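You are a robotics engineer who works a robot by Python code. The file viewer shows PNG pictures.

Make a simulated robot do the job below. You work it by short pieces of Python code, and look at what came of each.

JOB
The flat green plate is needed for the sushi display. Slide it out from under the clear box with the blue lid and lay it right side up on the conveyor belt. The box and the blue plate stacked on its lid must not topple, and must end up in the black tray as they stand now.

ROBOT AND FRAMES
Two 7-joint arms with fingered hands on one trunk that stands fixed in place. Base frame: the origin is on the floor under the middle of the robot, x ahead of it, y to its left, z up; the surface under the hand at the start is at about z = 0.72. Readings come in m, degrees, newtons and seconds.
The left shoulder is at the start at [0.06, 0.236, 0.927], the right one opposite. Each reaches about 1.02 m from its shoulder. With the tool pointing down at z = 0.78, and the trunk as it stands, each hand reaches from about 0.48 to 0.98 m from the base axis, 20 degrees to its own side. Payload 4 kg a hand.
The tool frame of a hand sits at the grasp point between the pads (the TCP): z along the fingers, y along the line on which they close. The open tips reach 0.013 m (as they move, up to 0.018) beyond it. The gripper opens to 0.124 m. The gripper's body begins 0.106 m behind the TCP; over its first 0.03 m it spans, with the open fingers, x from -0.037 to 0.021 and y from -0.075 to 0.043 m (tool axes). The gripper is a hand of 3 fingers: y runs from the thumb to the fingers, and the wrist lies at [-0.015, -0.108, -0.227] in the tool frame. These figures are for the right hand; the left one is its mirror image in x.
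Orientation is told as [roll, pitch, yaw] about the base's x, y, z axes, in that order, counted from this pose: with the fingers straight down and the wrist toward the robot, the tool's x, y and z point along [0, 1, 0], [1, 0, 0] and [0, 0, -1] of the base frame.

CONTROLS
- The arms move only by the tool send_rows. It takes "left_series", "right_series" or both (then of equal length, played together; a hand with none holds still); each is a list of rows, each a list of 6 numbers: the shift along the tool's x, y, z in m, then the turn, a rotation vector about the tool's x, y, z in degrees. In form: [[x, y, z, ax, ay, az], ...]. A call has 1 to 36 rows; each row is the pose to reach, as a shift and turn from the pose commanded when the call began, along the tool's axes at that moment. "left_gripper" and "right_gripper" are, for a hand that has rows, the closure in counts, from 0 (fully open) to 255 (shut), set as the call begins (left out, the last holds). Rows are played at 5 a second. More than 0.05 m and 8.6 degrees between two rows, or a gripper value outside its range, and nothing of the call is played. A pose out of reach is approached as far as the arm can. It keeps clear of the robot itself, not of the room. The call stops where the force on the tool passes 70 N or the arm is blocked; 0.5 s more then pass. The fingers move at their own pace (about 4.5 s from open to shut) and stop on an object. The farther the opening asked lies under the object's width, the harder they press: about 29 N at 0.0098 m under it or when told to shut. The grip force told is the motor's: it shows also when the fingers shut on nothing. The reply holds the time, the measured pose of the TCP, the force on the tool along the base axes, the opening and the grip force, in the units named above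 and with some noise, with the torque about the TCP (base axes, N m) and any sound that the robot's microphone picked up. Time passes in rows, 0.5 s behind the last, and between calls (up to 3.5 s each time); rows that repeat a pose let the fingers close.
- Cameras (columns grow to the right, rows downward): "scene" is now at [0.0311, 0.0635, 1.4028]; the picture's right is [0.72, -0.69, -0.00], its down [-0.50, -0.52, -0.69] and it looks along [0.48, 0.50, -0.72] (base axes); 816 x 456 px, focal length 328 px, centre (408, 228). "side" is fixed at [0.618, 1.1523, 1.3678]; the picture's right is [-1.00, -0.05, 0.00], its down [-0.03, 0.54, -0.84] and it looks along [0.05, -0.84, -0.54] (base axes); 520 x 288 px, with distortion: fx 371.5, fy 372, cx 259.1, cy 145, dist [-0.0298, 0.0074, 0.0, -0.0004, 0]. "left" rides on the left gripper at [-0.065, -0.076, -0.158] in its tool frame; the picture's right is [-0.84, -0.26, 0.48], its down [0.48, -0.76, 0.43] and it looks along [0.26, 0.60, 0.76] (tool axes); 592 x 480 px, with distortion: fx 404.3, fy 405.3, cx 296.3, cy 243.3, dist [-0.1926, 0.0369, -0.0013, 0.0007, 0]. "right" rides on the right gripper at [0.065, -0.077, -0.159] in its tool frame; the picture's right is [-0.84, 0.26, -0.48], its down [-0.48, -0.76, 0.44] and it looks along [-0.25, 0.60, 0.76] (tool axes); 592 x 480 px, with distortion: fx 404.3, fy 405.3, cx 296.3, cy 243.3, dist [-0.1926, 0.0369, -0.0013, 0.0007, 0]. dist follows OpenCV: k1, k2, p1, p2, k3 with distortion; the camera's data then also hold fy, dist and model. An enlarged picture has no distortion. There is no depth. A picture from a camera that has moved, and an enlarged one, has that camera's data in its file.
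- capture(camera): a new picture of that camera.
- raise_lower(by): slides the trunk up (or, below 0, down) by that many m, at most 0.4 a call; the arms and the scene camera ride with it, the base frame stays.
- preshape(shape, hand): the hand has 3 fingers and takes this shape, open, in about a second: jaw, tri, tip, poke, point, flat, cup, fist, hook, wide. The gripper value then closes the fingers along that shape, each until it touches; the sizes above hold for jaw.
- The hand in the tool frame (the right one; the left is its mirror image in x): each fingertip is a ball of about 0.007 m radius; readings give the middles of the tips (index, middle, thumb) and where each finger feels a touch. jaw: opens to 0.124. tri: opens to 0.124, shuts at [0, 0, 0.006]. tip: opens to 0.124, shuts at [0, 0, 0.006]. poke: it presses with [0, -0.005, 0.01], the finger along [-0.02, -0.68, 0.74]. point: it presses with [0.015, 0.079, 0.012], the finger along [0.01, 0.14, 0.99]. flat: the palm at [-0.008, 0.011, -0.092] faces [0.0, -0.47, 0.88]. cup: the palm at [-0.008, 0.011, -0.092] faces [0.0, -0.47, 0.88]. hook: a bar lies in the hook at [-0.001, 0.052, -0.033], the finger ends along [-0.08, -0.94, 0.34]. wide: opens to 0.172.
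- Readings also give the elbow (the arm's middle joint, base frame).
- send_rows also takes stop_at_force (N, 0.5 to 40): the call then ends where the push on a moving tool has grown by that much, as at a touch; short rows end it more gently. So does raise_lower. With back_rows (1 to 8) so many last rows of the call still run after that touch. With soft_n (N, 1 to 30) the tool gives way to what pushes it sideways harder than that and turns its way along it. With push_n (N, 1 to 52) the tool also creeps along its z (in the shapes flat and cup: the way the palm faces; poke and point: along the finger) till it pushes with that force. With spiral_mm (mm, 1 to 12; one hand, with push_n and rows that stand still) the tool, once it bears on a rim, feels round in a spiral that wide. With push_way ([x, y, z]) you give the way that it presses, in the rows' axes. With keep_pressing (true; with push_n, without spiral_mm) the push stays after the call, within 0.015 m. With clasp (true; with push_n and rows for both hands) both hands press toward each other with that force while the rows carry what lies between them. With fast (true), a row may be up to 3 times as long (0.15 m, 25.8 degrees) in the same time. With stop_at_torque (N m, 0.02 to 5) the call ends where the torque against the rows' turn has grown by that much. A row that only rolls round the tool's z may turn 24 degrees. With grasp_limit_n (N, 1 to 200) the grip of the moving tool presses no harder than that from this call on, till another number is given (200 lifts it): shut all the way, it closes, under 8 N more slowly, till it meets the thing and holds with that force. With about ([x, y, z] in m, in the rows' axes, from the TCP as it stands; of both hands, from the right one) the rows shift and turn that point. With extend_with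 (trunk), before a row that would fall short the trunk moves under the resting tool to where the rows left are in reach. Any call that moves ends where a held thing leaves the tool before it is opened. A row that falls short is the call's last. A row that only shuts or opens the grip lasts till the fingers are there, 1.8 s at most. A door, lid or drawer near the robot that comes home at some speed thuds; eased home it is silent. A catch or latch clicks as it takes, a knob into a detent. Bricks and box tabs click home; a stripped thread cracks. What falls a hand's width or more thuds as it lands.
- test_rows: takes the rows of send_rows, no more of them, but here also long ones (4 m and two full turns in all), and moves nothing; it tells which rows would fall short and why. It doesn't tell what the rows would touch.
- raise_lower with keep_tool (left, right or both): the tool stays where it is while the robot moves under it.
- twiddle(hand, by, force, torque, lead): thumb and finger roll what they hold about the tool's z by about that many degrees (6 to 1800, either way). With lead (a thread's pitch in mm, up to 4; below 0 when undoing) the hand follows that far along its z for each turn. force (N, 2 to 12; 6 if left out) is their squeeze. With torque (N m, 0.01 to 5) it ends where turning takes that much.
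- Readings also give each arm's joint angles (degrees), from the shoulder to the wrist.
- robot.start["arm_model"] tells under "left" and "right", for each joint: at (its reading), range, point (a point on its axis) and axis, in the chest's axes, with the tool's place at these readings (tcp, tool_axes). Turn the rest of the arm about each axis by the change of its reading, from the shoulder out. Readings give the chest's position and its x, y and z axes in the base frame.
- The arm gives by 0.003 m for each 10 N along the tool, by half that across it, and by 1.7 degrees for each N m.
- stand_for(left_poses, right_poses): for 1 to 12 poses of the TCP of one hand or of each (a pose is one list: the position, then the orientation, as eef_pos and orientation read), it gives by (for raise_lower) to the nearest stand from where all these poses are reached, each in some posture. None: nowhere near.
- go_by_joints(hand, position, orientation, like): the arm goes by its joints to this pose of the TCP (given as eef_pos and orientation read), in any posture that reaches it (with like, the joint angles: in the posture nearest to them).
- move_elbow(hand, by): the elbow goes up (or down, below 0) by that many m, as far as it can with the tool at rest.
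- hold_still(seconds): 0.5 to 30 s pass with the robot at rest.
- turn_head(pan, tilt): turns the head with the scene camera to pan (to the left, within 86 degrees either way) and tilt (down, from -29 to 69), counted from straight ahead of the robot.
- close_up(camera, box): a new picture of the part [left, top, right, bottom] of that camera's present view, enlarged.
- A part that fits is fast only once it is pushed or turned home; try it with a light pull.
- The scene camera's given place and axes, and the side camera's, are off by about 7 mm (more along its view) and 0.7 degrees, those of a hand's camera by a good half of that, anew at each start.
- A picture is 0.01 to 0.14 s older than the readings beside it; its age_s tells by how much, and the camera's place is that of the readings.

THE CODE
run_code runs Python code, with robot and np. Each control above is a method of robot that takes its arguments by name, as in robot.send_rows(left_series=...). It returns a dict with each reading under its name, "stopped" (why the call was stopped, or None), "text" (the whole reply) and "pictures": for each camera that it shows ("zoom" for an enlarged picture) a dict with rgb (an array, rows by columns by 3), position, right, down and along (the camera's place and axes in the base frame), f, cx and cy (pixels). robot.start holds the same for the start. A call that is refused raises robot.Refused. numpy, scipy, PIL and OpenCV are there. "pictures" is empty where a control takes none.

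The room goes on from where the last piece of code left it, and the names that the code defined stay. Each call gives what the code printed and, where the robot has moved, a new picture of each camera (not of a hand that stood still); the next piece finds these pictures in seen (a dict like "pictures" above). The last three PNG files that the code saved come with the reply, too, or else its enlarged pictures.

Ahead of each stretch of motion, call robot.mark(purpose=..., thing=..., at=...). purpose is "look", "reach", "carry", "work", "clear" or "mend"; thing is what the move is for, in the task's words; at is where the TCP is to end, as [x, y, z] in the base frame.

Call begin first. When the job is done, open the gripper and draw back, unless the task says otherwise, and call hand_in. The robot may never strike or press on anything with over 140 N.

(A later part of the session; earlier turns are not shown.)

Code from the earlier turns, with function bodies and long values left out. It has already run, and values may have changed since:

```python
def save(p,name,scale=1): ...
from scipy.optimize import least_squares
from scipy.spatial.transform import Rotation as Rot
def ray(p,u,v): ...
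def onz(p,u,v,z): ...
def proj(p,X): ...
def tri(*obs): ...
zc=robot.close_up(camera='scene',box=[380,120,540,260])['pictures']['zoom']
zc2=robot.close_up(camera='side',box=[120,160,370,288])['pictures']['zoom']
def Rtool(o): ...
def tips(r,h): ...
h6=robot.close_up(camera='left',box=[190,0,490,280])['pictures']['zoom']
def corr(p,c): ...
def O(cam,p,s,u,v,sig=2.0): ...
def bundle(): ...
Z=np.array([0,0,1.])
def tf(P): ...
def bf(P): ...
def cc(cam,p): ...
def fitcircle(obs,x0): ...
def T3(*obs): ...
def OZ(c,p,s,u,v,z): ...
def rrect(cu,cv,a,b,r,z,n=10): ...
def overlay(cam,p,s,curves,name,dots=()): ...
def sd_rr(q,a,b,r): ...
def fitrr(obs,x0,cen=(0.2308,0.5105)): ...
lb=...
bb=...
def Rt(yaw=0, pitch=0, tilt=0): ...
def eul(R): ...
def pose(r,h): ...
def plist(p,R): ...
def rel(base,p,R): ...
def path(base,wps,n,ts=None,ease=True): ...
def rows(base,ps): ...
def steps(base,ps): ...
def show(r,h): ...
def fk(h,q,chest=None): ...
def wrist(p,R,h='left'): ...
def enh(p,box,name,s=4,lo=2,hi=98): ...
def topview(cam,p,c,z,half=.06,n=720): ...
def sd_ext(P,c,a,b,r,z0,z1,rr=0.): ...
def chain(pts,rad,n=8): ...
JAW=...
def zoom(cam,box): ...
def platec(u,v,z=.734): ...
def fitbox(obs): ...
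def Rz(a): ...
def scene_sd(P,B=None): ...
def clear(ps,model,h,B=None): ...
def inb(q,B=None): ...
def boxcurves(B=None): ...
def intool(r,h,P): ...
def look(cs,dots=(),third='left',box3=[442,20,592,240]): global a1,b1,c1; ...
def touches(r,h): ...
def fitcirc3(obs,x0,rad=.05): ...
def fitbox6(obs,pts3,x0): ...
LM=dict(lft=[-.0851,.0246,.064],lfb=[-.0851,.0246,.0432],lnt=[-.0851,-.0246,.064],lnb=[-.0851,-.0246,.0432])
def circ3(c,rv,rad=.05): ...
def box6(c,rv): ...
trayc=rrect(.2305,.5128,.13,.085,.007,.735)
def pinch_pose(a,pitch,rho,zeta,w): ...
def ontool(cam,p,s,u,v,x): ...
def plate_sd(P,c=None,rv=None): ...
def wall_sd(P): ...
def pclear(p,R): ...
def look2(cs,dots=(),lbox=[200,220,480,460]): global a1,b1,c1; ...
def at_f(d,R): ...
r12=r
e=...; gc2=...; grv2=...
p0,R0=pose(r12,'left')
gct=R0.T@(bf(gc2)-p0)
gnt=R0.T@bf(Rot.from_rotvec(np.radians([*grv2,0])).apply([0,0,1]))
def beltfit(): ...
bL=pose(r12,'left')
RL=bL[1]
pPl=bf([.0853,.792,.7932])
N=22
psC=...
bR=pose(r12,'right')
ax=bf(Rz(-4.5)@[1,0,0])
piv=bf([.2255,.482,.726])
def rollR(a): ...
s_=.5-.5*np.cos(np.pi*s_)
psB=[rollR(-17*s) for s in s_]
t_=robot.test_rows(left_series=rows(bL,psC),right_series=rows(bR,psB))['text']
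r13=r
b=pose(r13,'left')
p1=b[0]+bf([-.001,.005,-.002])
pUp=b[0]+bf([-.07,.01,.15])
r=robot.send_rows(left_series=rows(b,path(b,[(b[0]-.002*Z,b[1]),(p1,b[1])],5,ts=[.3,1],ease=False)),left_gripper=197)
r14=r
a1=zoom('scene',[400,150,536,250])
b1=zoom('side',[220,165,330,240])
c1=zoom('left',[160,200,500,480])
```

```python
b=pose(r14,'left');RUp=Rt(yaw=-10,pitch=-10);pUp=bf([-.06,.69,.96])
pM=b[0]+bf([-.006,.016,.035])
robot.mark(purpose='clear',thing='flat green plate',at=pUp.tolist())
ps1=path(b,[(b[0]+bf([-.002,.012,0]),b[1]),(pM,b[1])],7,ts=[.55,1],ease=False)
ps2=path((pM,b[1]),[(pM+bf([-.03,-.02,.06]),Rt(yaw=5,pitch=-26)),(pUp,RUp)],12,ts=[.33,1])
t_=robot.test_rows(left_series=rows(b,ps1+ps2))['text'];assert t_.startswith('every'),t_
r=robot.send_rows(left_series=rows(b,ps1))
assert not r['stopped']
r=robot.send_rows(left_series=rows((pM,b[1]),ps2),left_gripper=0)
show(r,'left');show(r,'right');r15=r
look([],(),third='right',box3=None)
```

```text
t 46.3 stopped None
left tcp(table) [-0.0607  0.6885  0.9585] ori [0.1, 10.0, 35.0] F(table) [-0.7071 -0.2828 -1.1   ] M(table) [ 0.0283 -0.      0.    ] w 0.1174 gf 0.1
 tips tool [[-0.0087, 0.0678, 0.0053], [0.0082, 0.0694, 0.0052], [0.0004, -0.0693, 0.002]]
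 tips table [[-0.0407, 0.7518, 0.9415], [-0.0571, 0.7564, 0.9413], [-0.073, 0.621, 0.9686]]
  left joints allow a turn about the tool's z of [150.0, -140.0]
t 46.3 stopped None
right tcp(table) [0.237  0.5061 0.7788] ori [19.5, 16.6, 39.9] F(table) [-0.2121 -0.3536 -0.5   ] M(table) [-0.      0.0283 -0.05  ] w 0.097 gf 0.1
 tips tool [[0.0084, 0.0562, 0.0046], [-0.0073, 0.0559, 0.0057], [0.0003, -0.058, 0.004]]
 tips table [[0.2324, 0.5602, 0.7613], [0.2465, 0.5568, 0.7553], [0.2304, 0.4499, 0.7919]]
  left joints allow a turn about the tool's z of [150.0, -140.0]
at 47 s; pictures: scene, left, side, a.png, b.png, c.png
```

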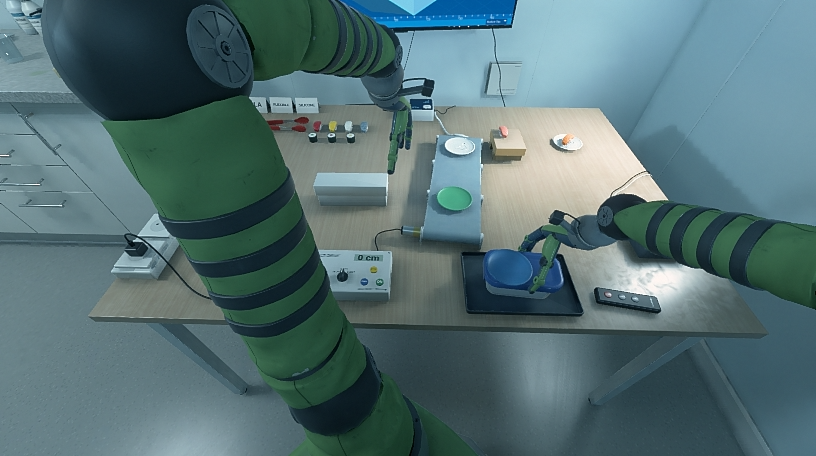

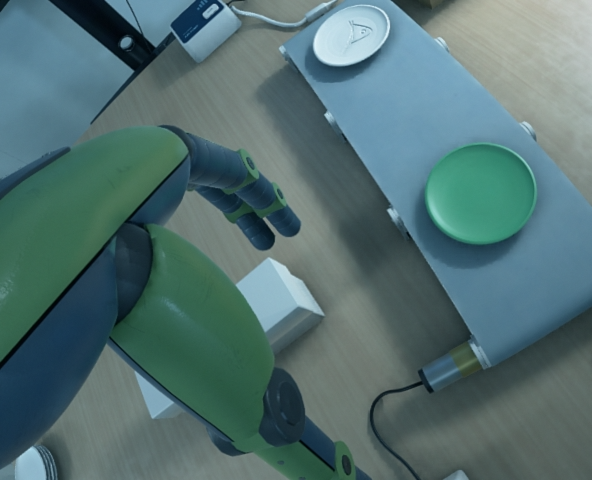

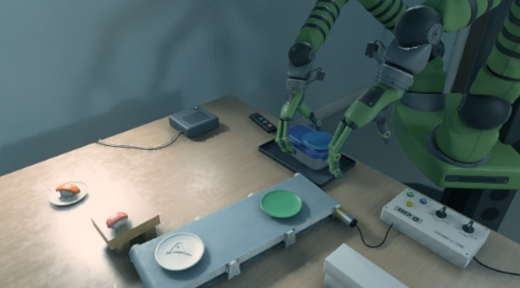

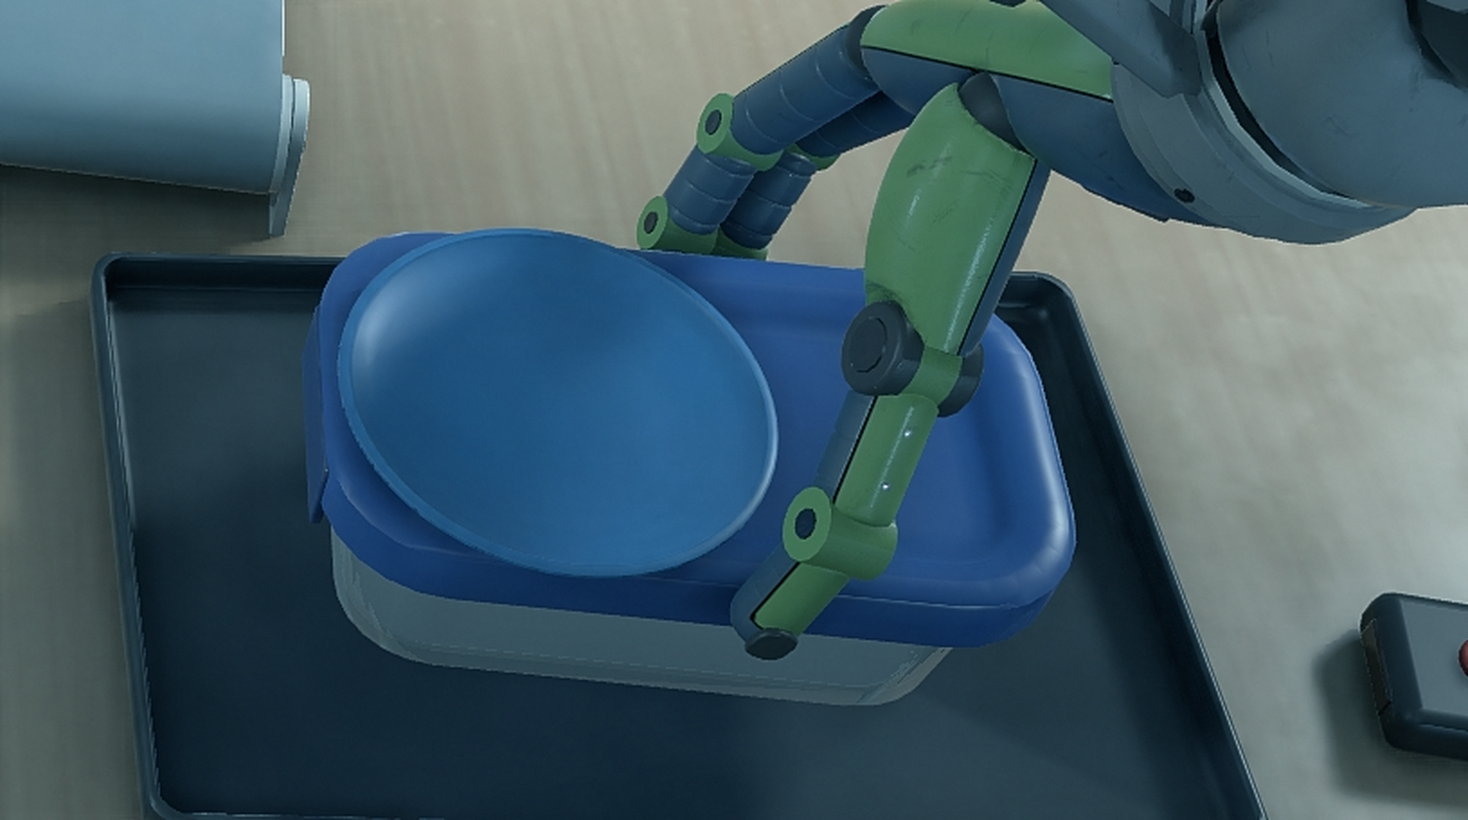

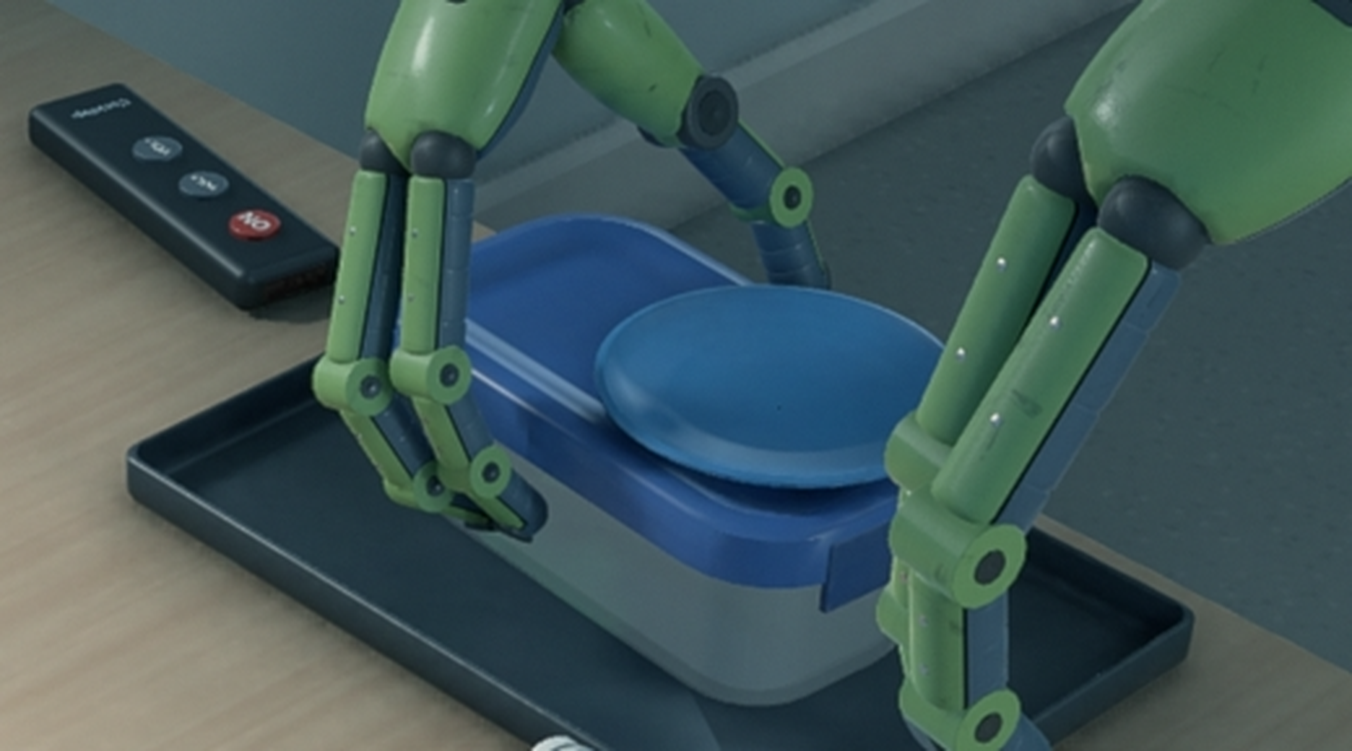

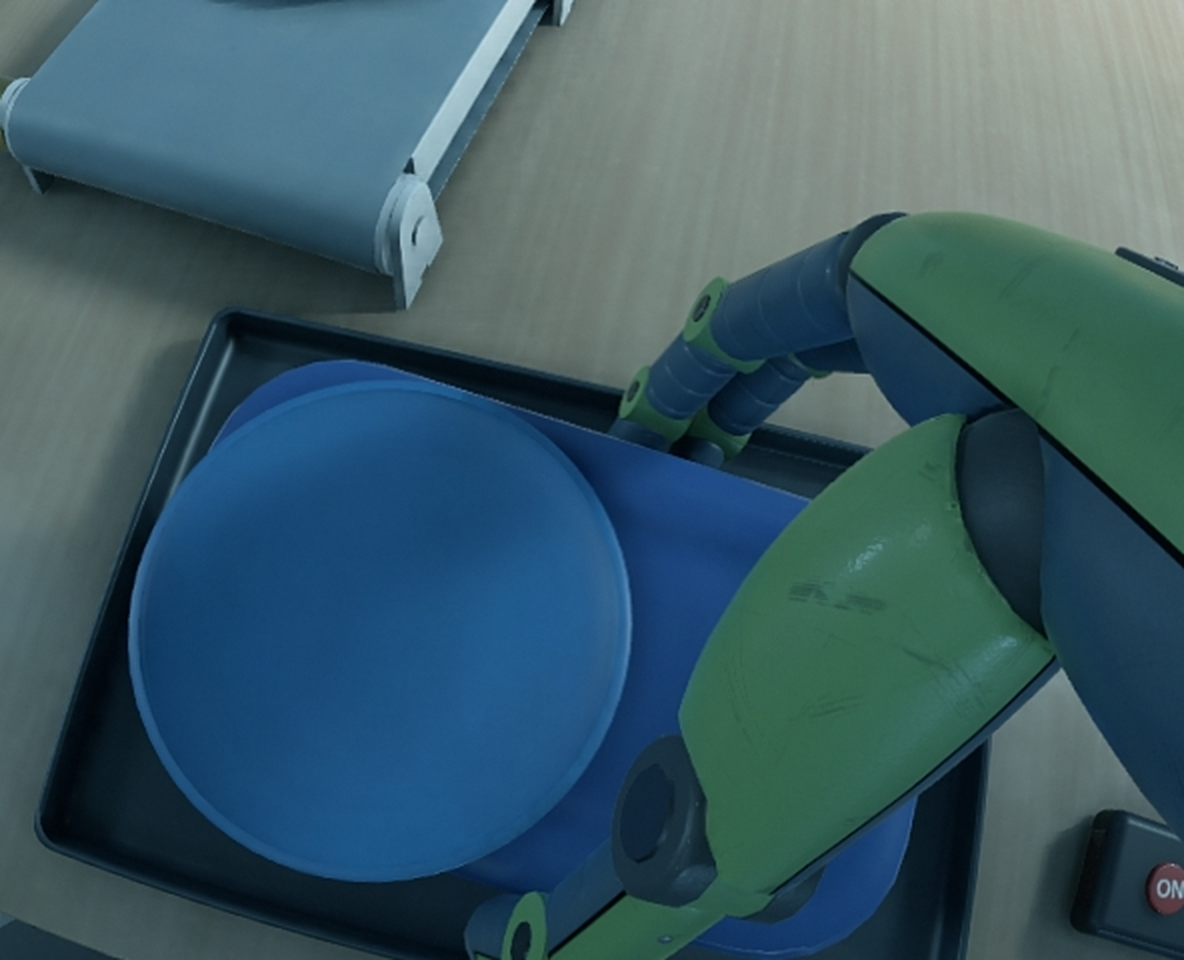

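```python
bc,brv,e=fitcirc3([('scene',a1,1.8,[(338,365),(360,292),(430,243),(520,228),(640,254),(735,325),(778,435),(742,526),(605,577),(475,545),(378,466)]),
 ('side',b1,2.6,[(594,371),(650,305),(760,286),(890,310),(890,478),(800,488),(670,458)]),
 ('right',c1,2,[(129,632),(200,457),(390,380),(555,445),(632,630),(560,795),(375,882),(200,812)])],[.19,.51,.802,0.01,0.01],.0503)
print('blue',bc,brv,e)
L=dict(lft=T3(('scene',a1,1.8,317,307),('side',b1,2.6,833,545)),lfb=T3(('scene',a1,1.8,303,355),('side',b1,2.6,826,611)))
bxc,bxr,e=fitbox6([('scene',a1,1.8,lb,[(355,558),(425,594),(700,621),(965,647),(1020,630)]),('side',b1,2.6,lb,[(520,456),(670,559),(760,587),(810,585)]),
  ('scene',a1,1.8,bb,[(362,632),(430,664),(650,686),(865,705),(905,694)]),('side',b1,2.6,bb,[(480,541),(690,686),(755,705),(820,692),(880,657)])],[(LM[k],L[k][0]) for k in L],[.229,.51,.725,0.01,0,-.05])
print('box',bxc,bxr,e)
print('blue in box frame',(bc-bxc)@Rz(bxr[2]))
```

```text
blue [0.1929 0.5063 0.8001] [-0.8807 -0.538 ] 0.9
box [0.2271 0.5091 0.7231] [-0.1314 -0.0985 -4.9284] 1.3
blue in box frame [-0.0338 -0.0057  0.077 ]
at 47 s; pictures: none, as the robot has not moved
```

```python
BX=dict(c=np.array([bxc[0],bxc[1],bxc[2]-.735]),yaw=bxr[2],blue=np.array([-.0338,-.0057]))
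bR=pose(r15,'right');RV=Rt(yaw=0)
pBl=bf([bc[0],bc[1],.804])
psU=path(bR,[(bR[0]+bf([0,.001,.002]),bR[1]),(bf([.224,.506,.806]),Rt(yaw=-2,pitch=-4,tilt=8)),(pBl,RV)],16,ts=[.16,.65,1])
for i in(3,5,7,9,11,13,15): print(i,clear([psU[i]],JAW,'right'))
c_=clear(psU[3:],JAW,'right');assert min(c_.values())>.004
t_=robot.test_rows(right_series=rows(bR,psU))['text'];assert t_.startswith('every'),t_
robot.mark(purpose='mend',thing='blue plate (back to the middle of the lid)',at=pBl.tolist())
r=robot.send_rows(right_series=rows(bR,psU),right_gripper=0)
show(r,'right');r16=r;print('goal',tf(pBl))
cs=box6(bxc,bxr)+[circ3(bc,brv),trayc]
look(cs,tips(r,'right'),third='right',box3=None)
```

```text
3 {'body': 0.0149, 'lid': 0.0108, 'blue': 0.0118, 'wall': 0.0206, 'belt': 0.0606, 'table': 0.0267}
5 {'body': 0.0158, 'lid': 0.0103, 'blue': 0.0146, 'wall': 0.0292, 'belt': 0.0592, 'table': 0.0378}
7 {'body': 0.018, 'lid': 0.0093, 'blue': 0.0177, 'wall': 0.046, 'belt': 0.0578, 'table': 0.0575}
9 {'body': 0.0231, 'lid': 0.01, 'blue': 0.0146, 'wall': 0.056, 'belt': 0.0564, 'table': 0.0683}
11 {'body': 0.0242, 'lid': 0.0099, 'blue': 0.012, 'wall': 0.0585, 'belt': 0.0512, 'table': 0.071}
13 {'body': 0.0236, 'lid': 0.0092, 'blue': 0.0094, 'wall': 0.0592, 'belt': 0.0472, 'table': 0.0719}
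15 {'body': 0.0229, 'lid': 0.0085, 'blue': 0.0085, 'wall': 0.059, 'belt': 0.0456, 'table': 0.0717}
t 53.8 stopped None
right tcp(table) [0.1934 0.5073 0.8047] ori [0.5, 0.1, 44.8] F(table) [-0.2121 -0.6364 -0.2   ] M(table) [-0.0424 -0.     -0.03  ] w 0.1238 gf 0.1
 tips tool [[0.0072, 0.0684, 0.0046], [-0.0088, 0.0684, 0.0047], [0.0006, -0.0692, 0.002]]
 tips table [[0.1864, 0.5758, 0.8], [0.2024, 0.5757, 0.7998], [0.1925, 0.4381, 0.8028]]
  right joints allow a turn about the tool's z of [180.0, -180.0]
goal [0.1929 0.5063 0.804 ]
at 55 s; pictures: scene, right, side, a.png, b.png, c.png
```

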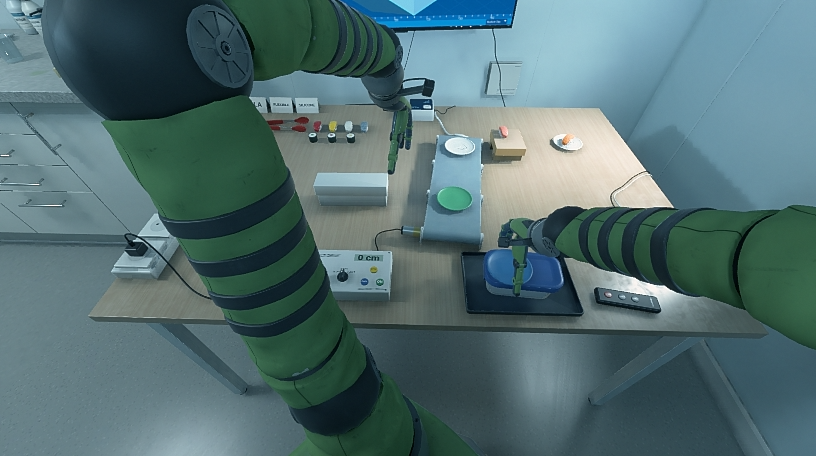

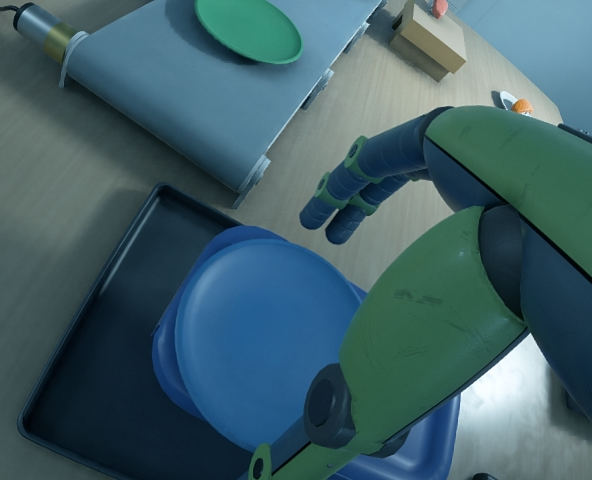

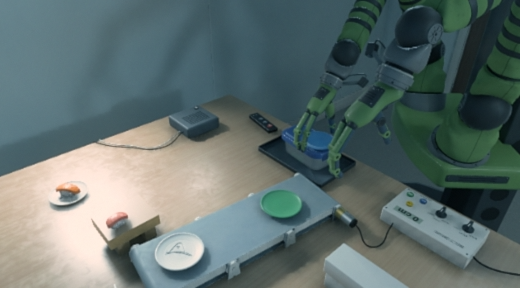

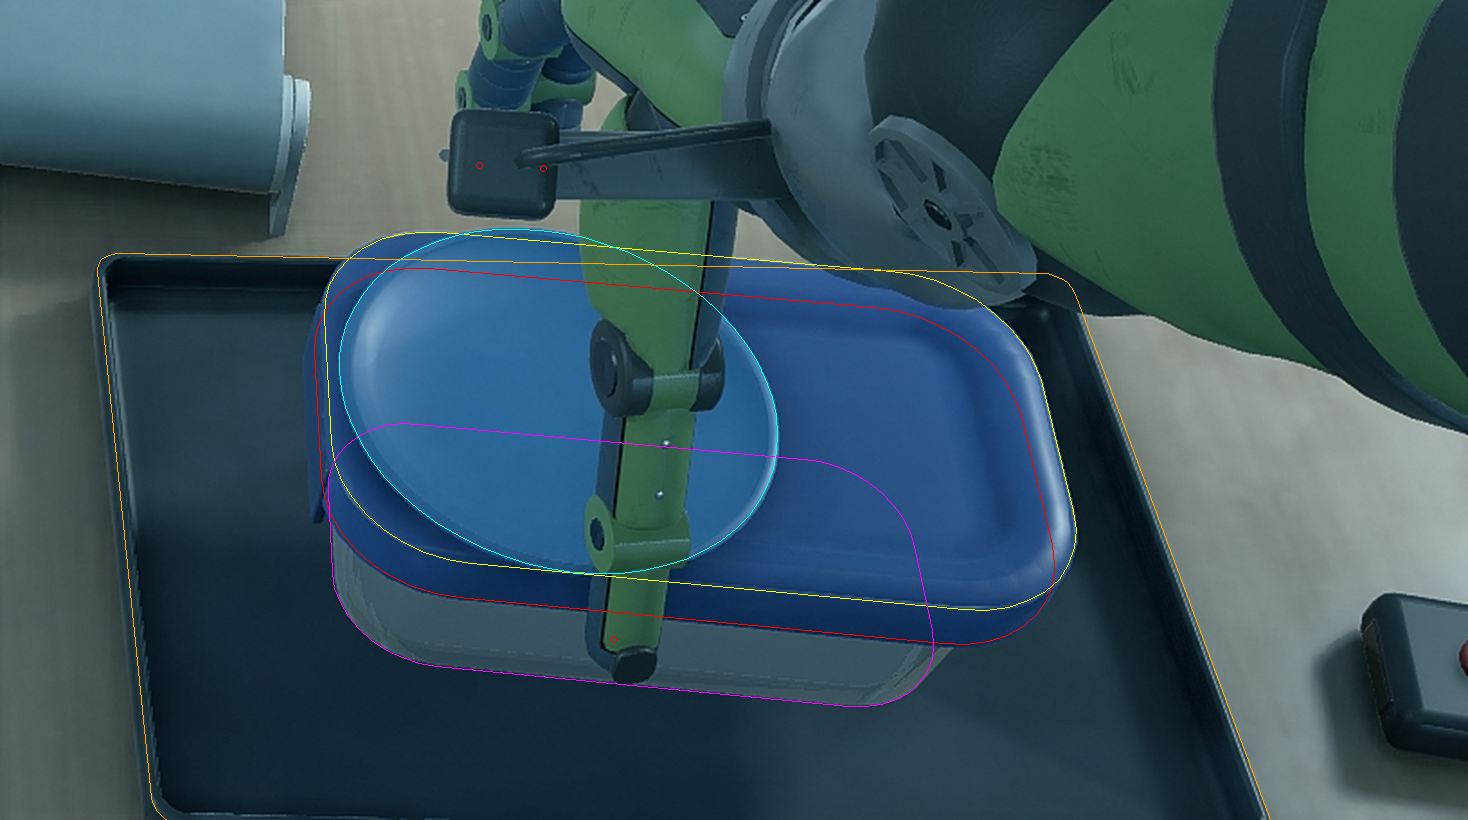

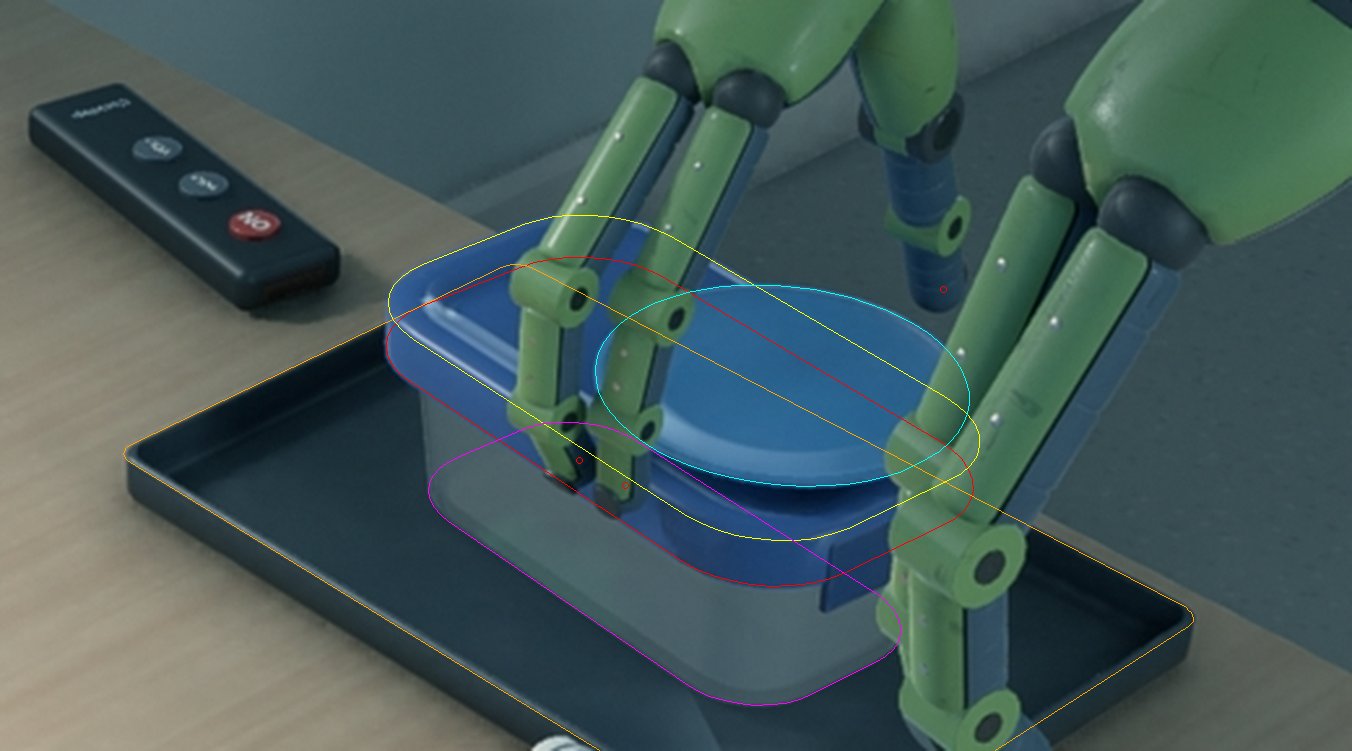

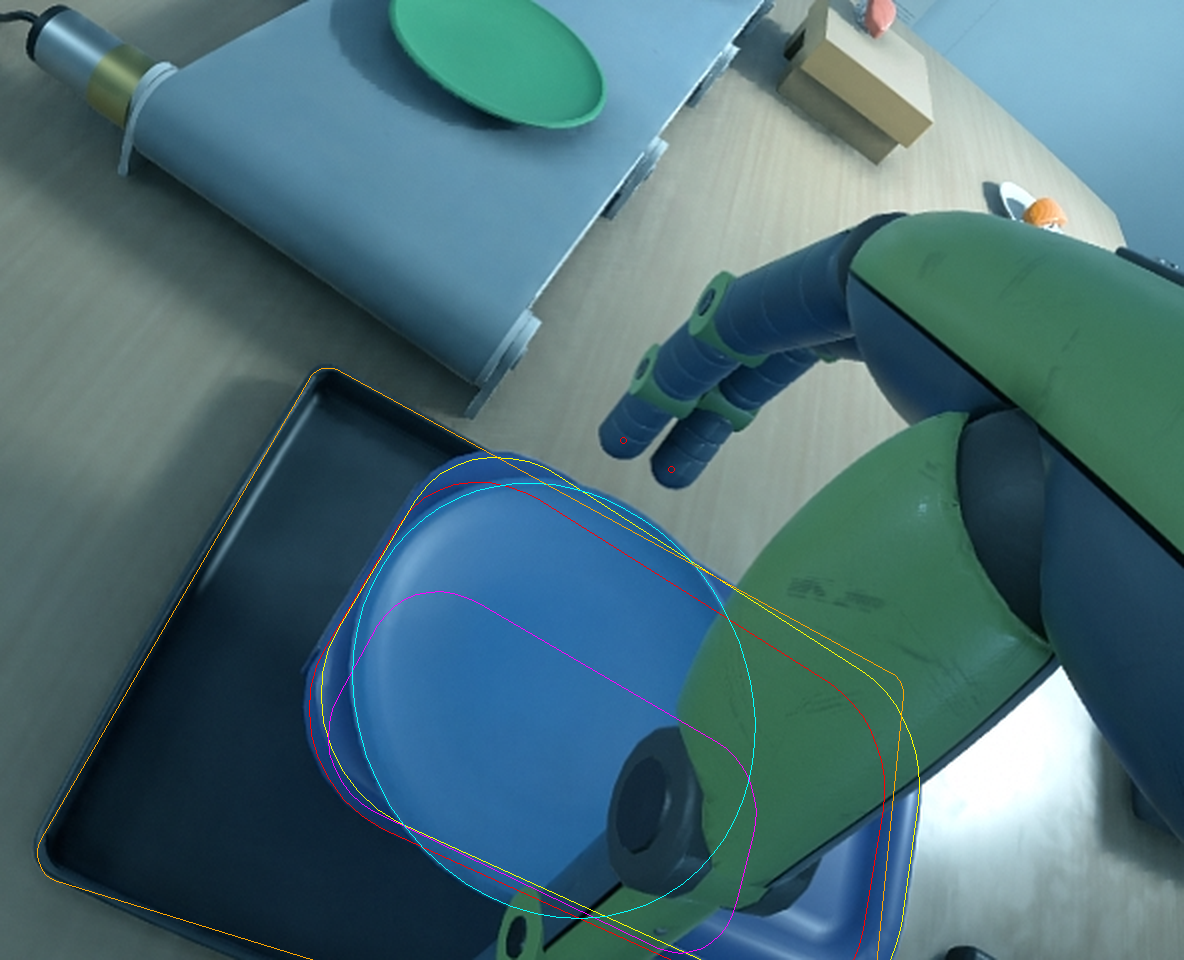

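```python
b=pose(r16,'right');pBl2=bf([.1905,.5063,.8035])
r=robot.send_rows(right_series=rows(b,[(pBl2,RV)]*5),right_gripper=60,grasp_limit_n=3)
show(r,'right');print(touches(r,'right'));r17=r
look(cs,tips(r,'right'),third='right',box3=None)
```

```text
t 58.1 stopped None
right tcp(table) [0.1911 0.5062 0.8026] ori [-0.1, 0.3, 45.3] F(table) [-0.0707  0.2121  0.2   ] M(table) [ 0.0354  0.0071 -0.02  ] w 0.1002 gf 3.2
 tips tool [[0.0076, 0.0561, 0.0063], [-0.0085, 0.0555, 0.0049], [0.0003, -0.0556, 0.0045]]
 tips table [[0.1832, 0.5622, 0.796], [0.1993, 0.5617, 0.7974], [0.1911, 0.4506, 0.7984]]
  left_mean force [0.34, -0.07, -0.17]
  right_mean force [0.18, -0.12, 0.23]
  right_touch [[0.0079, 0.0515, 0.0071], None, [-0.0002, -0.0479, 0.0039]]
  right joints allow a turn about the tool's z of [180.0, -190.0]
[[0.183, 0.5576, 0.7952], None, [0.1916, 0.4583, 0.799]]
at 59 s; pictures: scene, right, side, a.png, b.png, c.png
```

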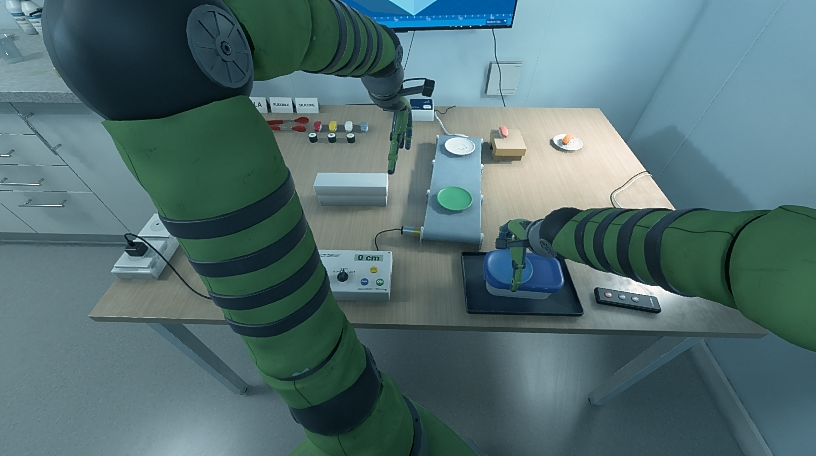

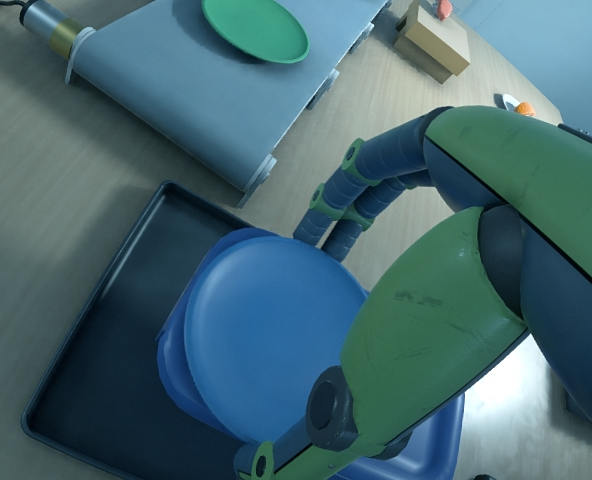

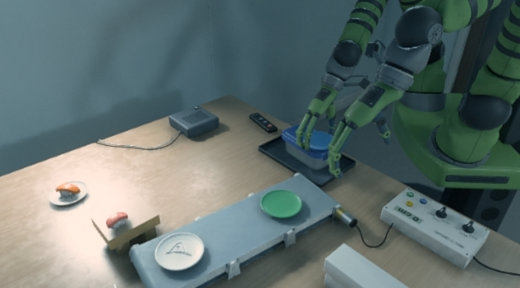

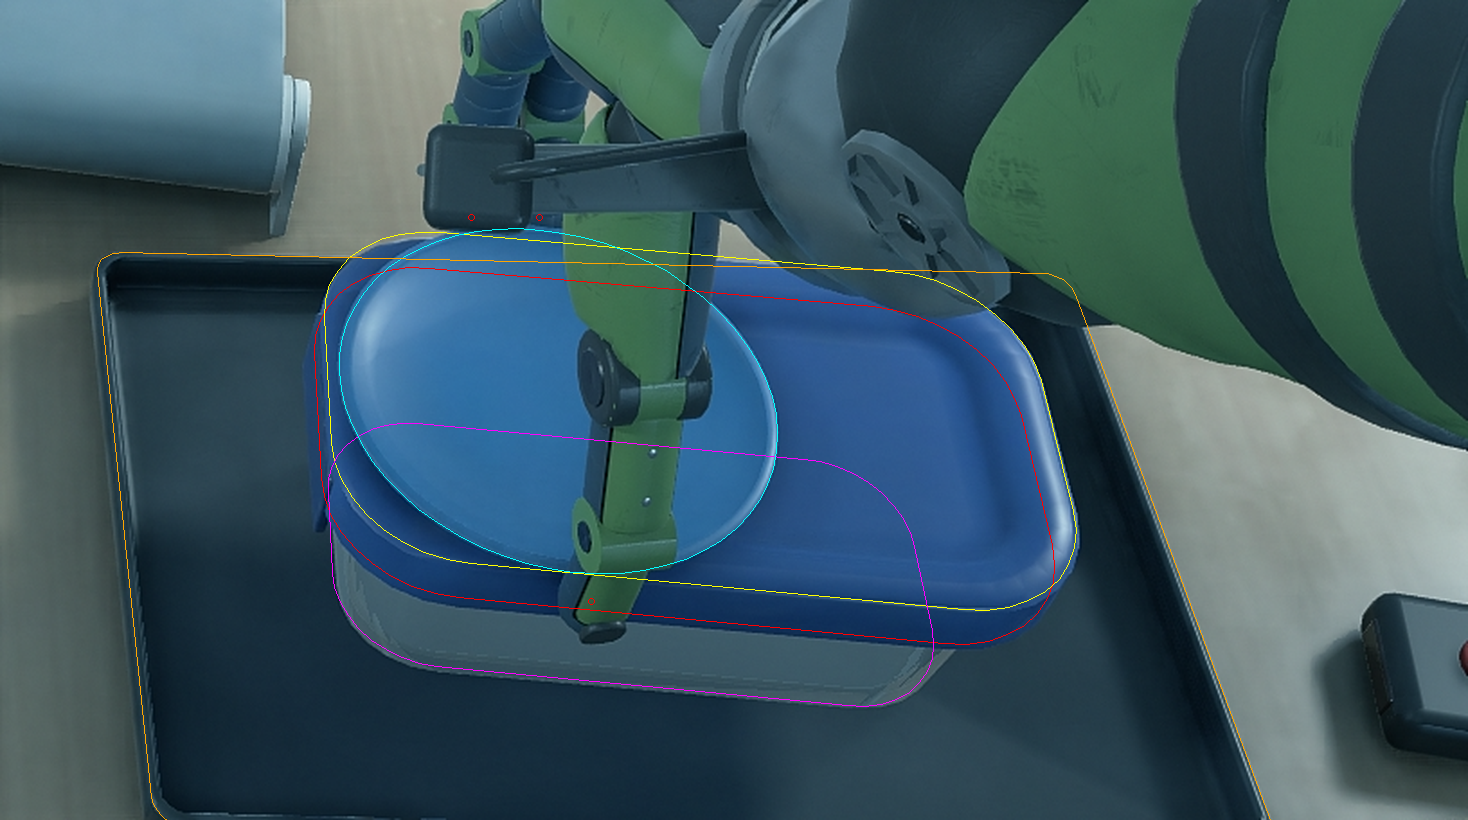

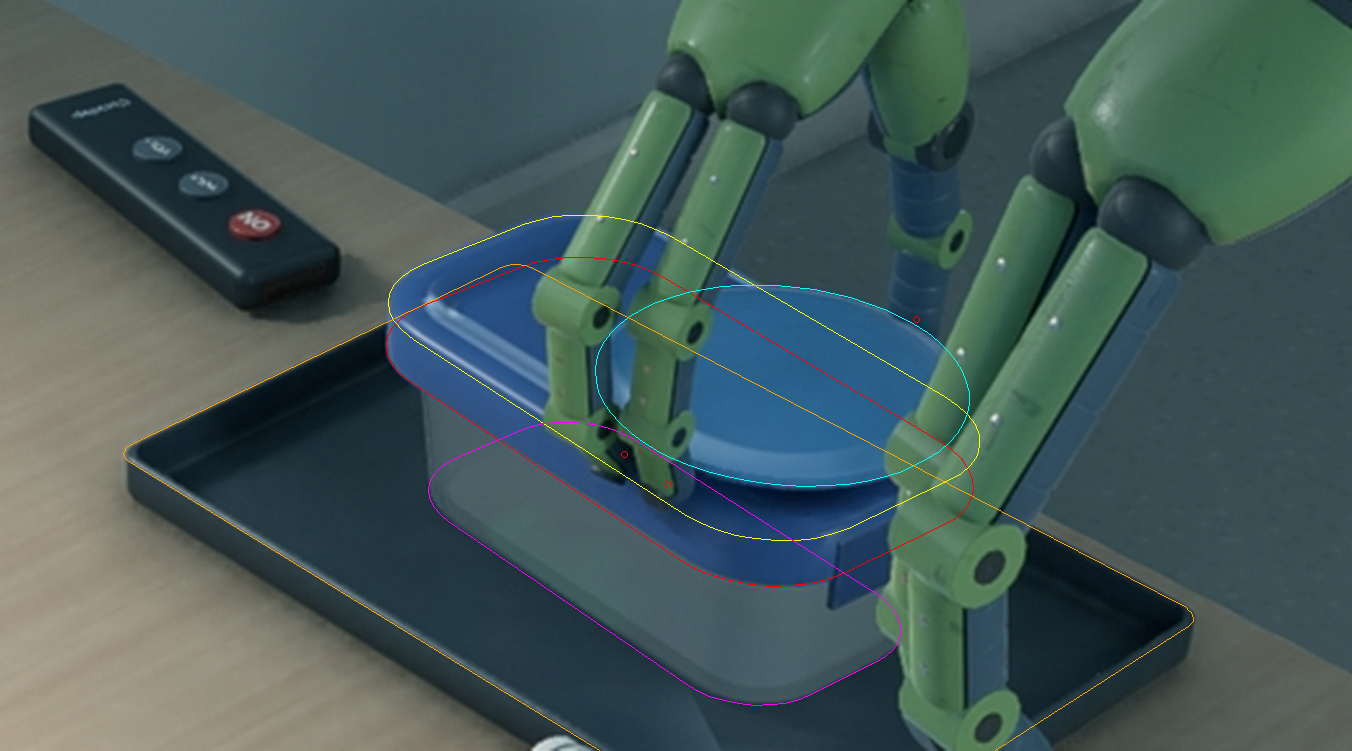

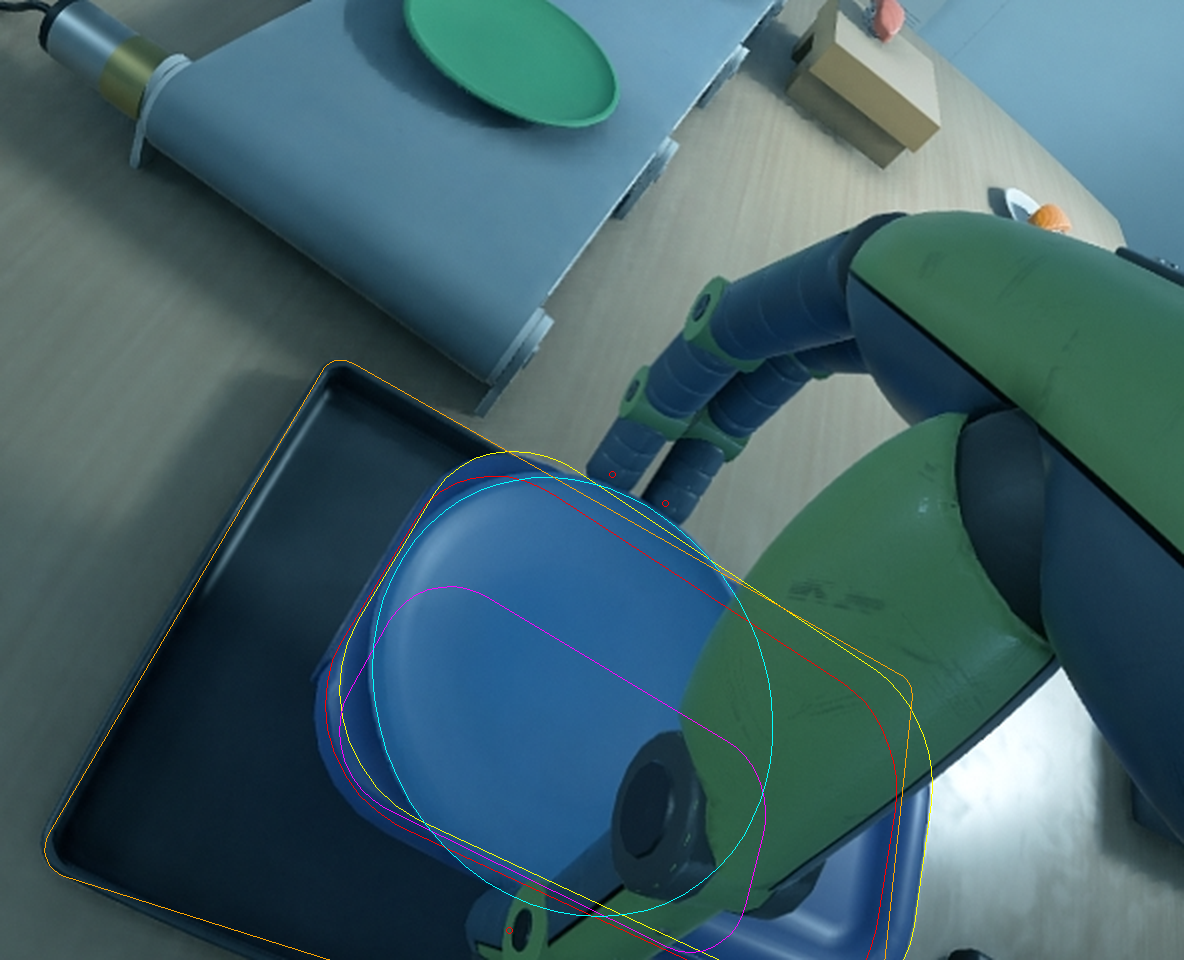

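```python
b=pose(r17,'right');pE=b[0]+bf([.0345,.001,.0028])
ps=path(b,[(b[0]+bf([.002,.001,.003]),b[1]),(pE,b[1])],10,ts=[.18,1])
robot.mark(purpose='mend',thing='blue plate (back to the middle of the lid)',at=pE.tolist())
r=robot.send_rows(right_series=rows(b,ps))
show(r,'right');print(touches(r,'right'));r18=r
cs=box6(bxc,bxr)+[circ3([bxc[0],bxc[1]-.001,.800],[0,0]),trayc]
look(cs,tips(r,'right'),third='right',box3=None)
```

```text
t 62.0 stopped None
right tcp(table) [0.2238 0.5065 0.8062] ori [-0.1, 0.3, 45.3] F(table) [-0.1414  0.5657  0.1   ] M(table) [-0.0212 -0.0071 -0.01  ] w 0.0954 gf 1.3
 tips tool [[0.0083, 0.0553, 0.005], [-0.0085, 0.0554, 0.005], [0.0, -0.0564, 0.004]]
 tips table [[0.2152, 0.5617, 0.8009], [0.232, 0.5619, 0.8009], [0.2241, 0.4501, 0.8025]]
  right_touch [[0.0079, 0.0488, 0.0041], [-0.0087, 0.0482, 0.0052], [-0.0003, -0.0483, 0.0034]]
  right joints allow a turn about the tool's z of [180.0, -180.0]
[[0.2157, 0.5552, 0.8018], [0.2323, 0.5547, 0.8008], [0.2244, 0.4582, 0.8031]]
at 63 s; pictures: scene, right, side, a.png, b.png, c.png
```

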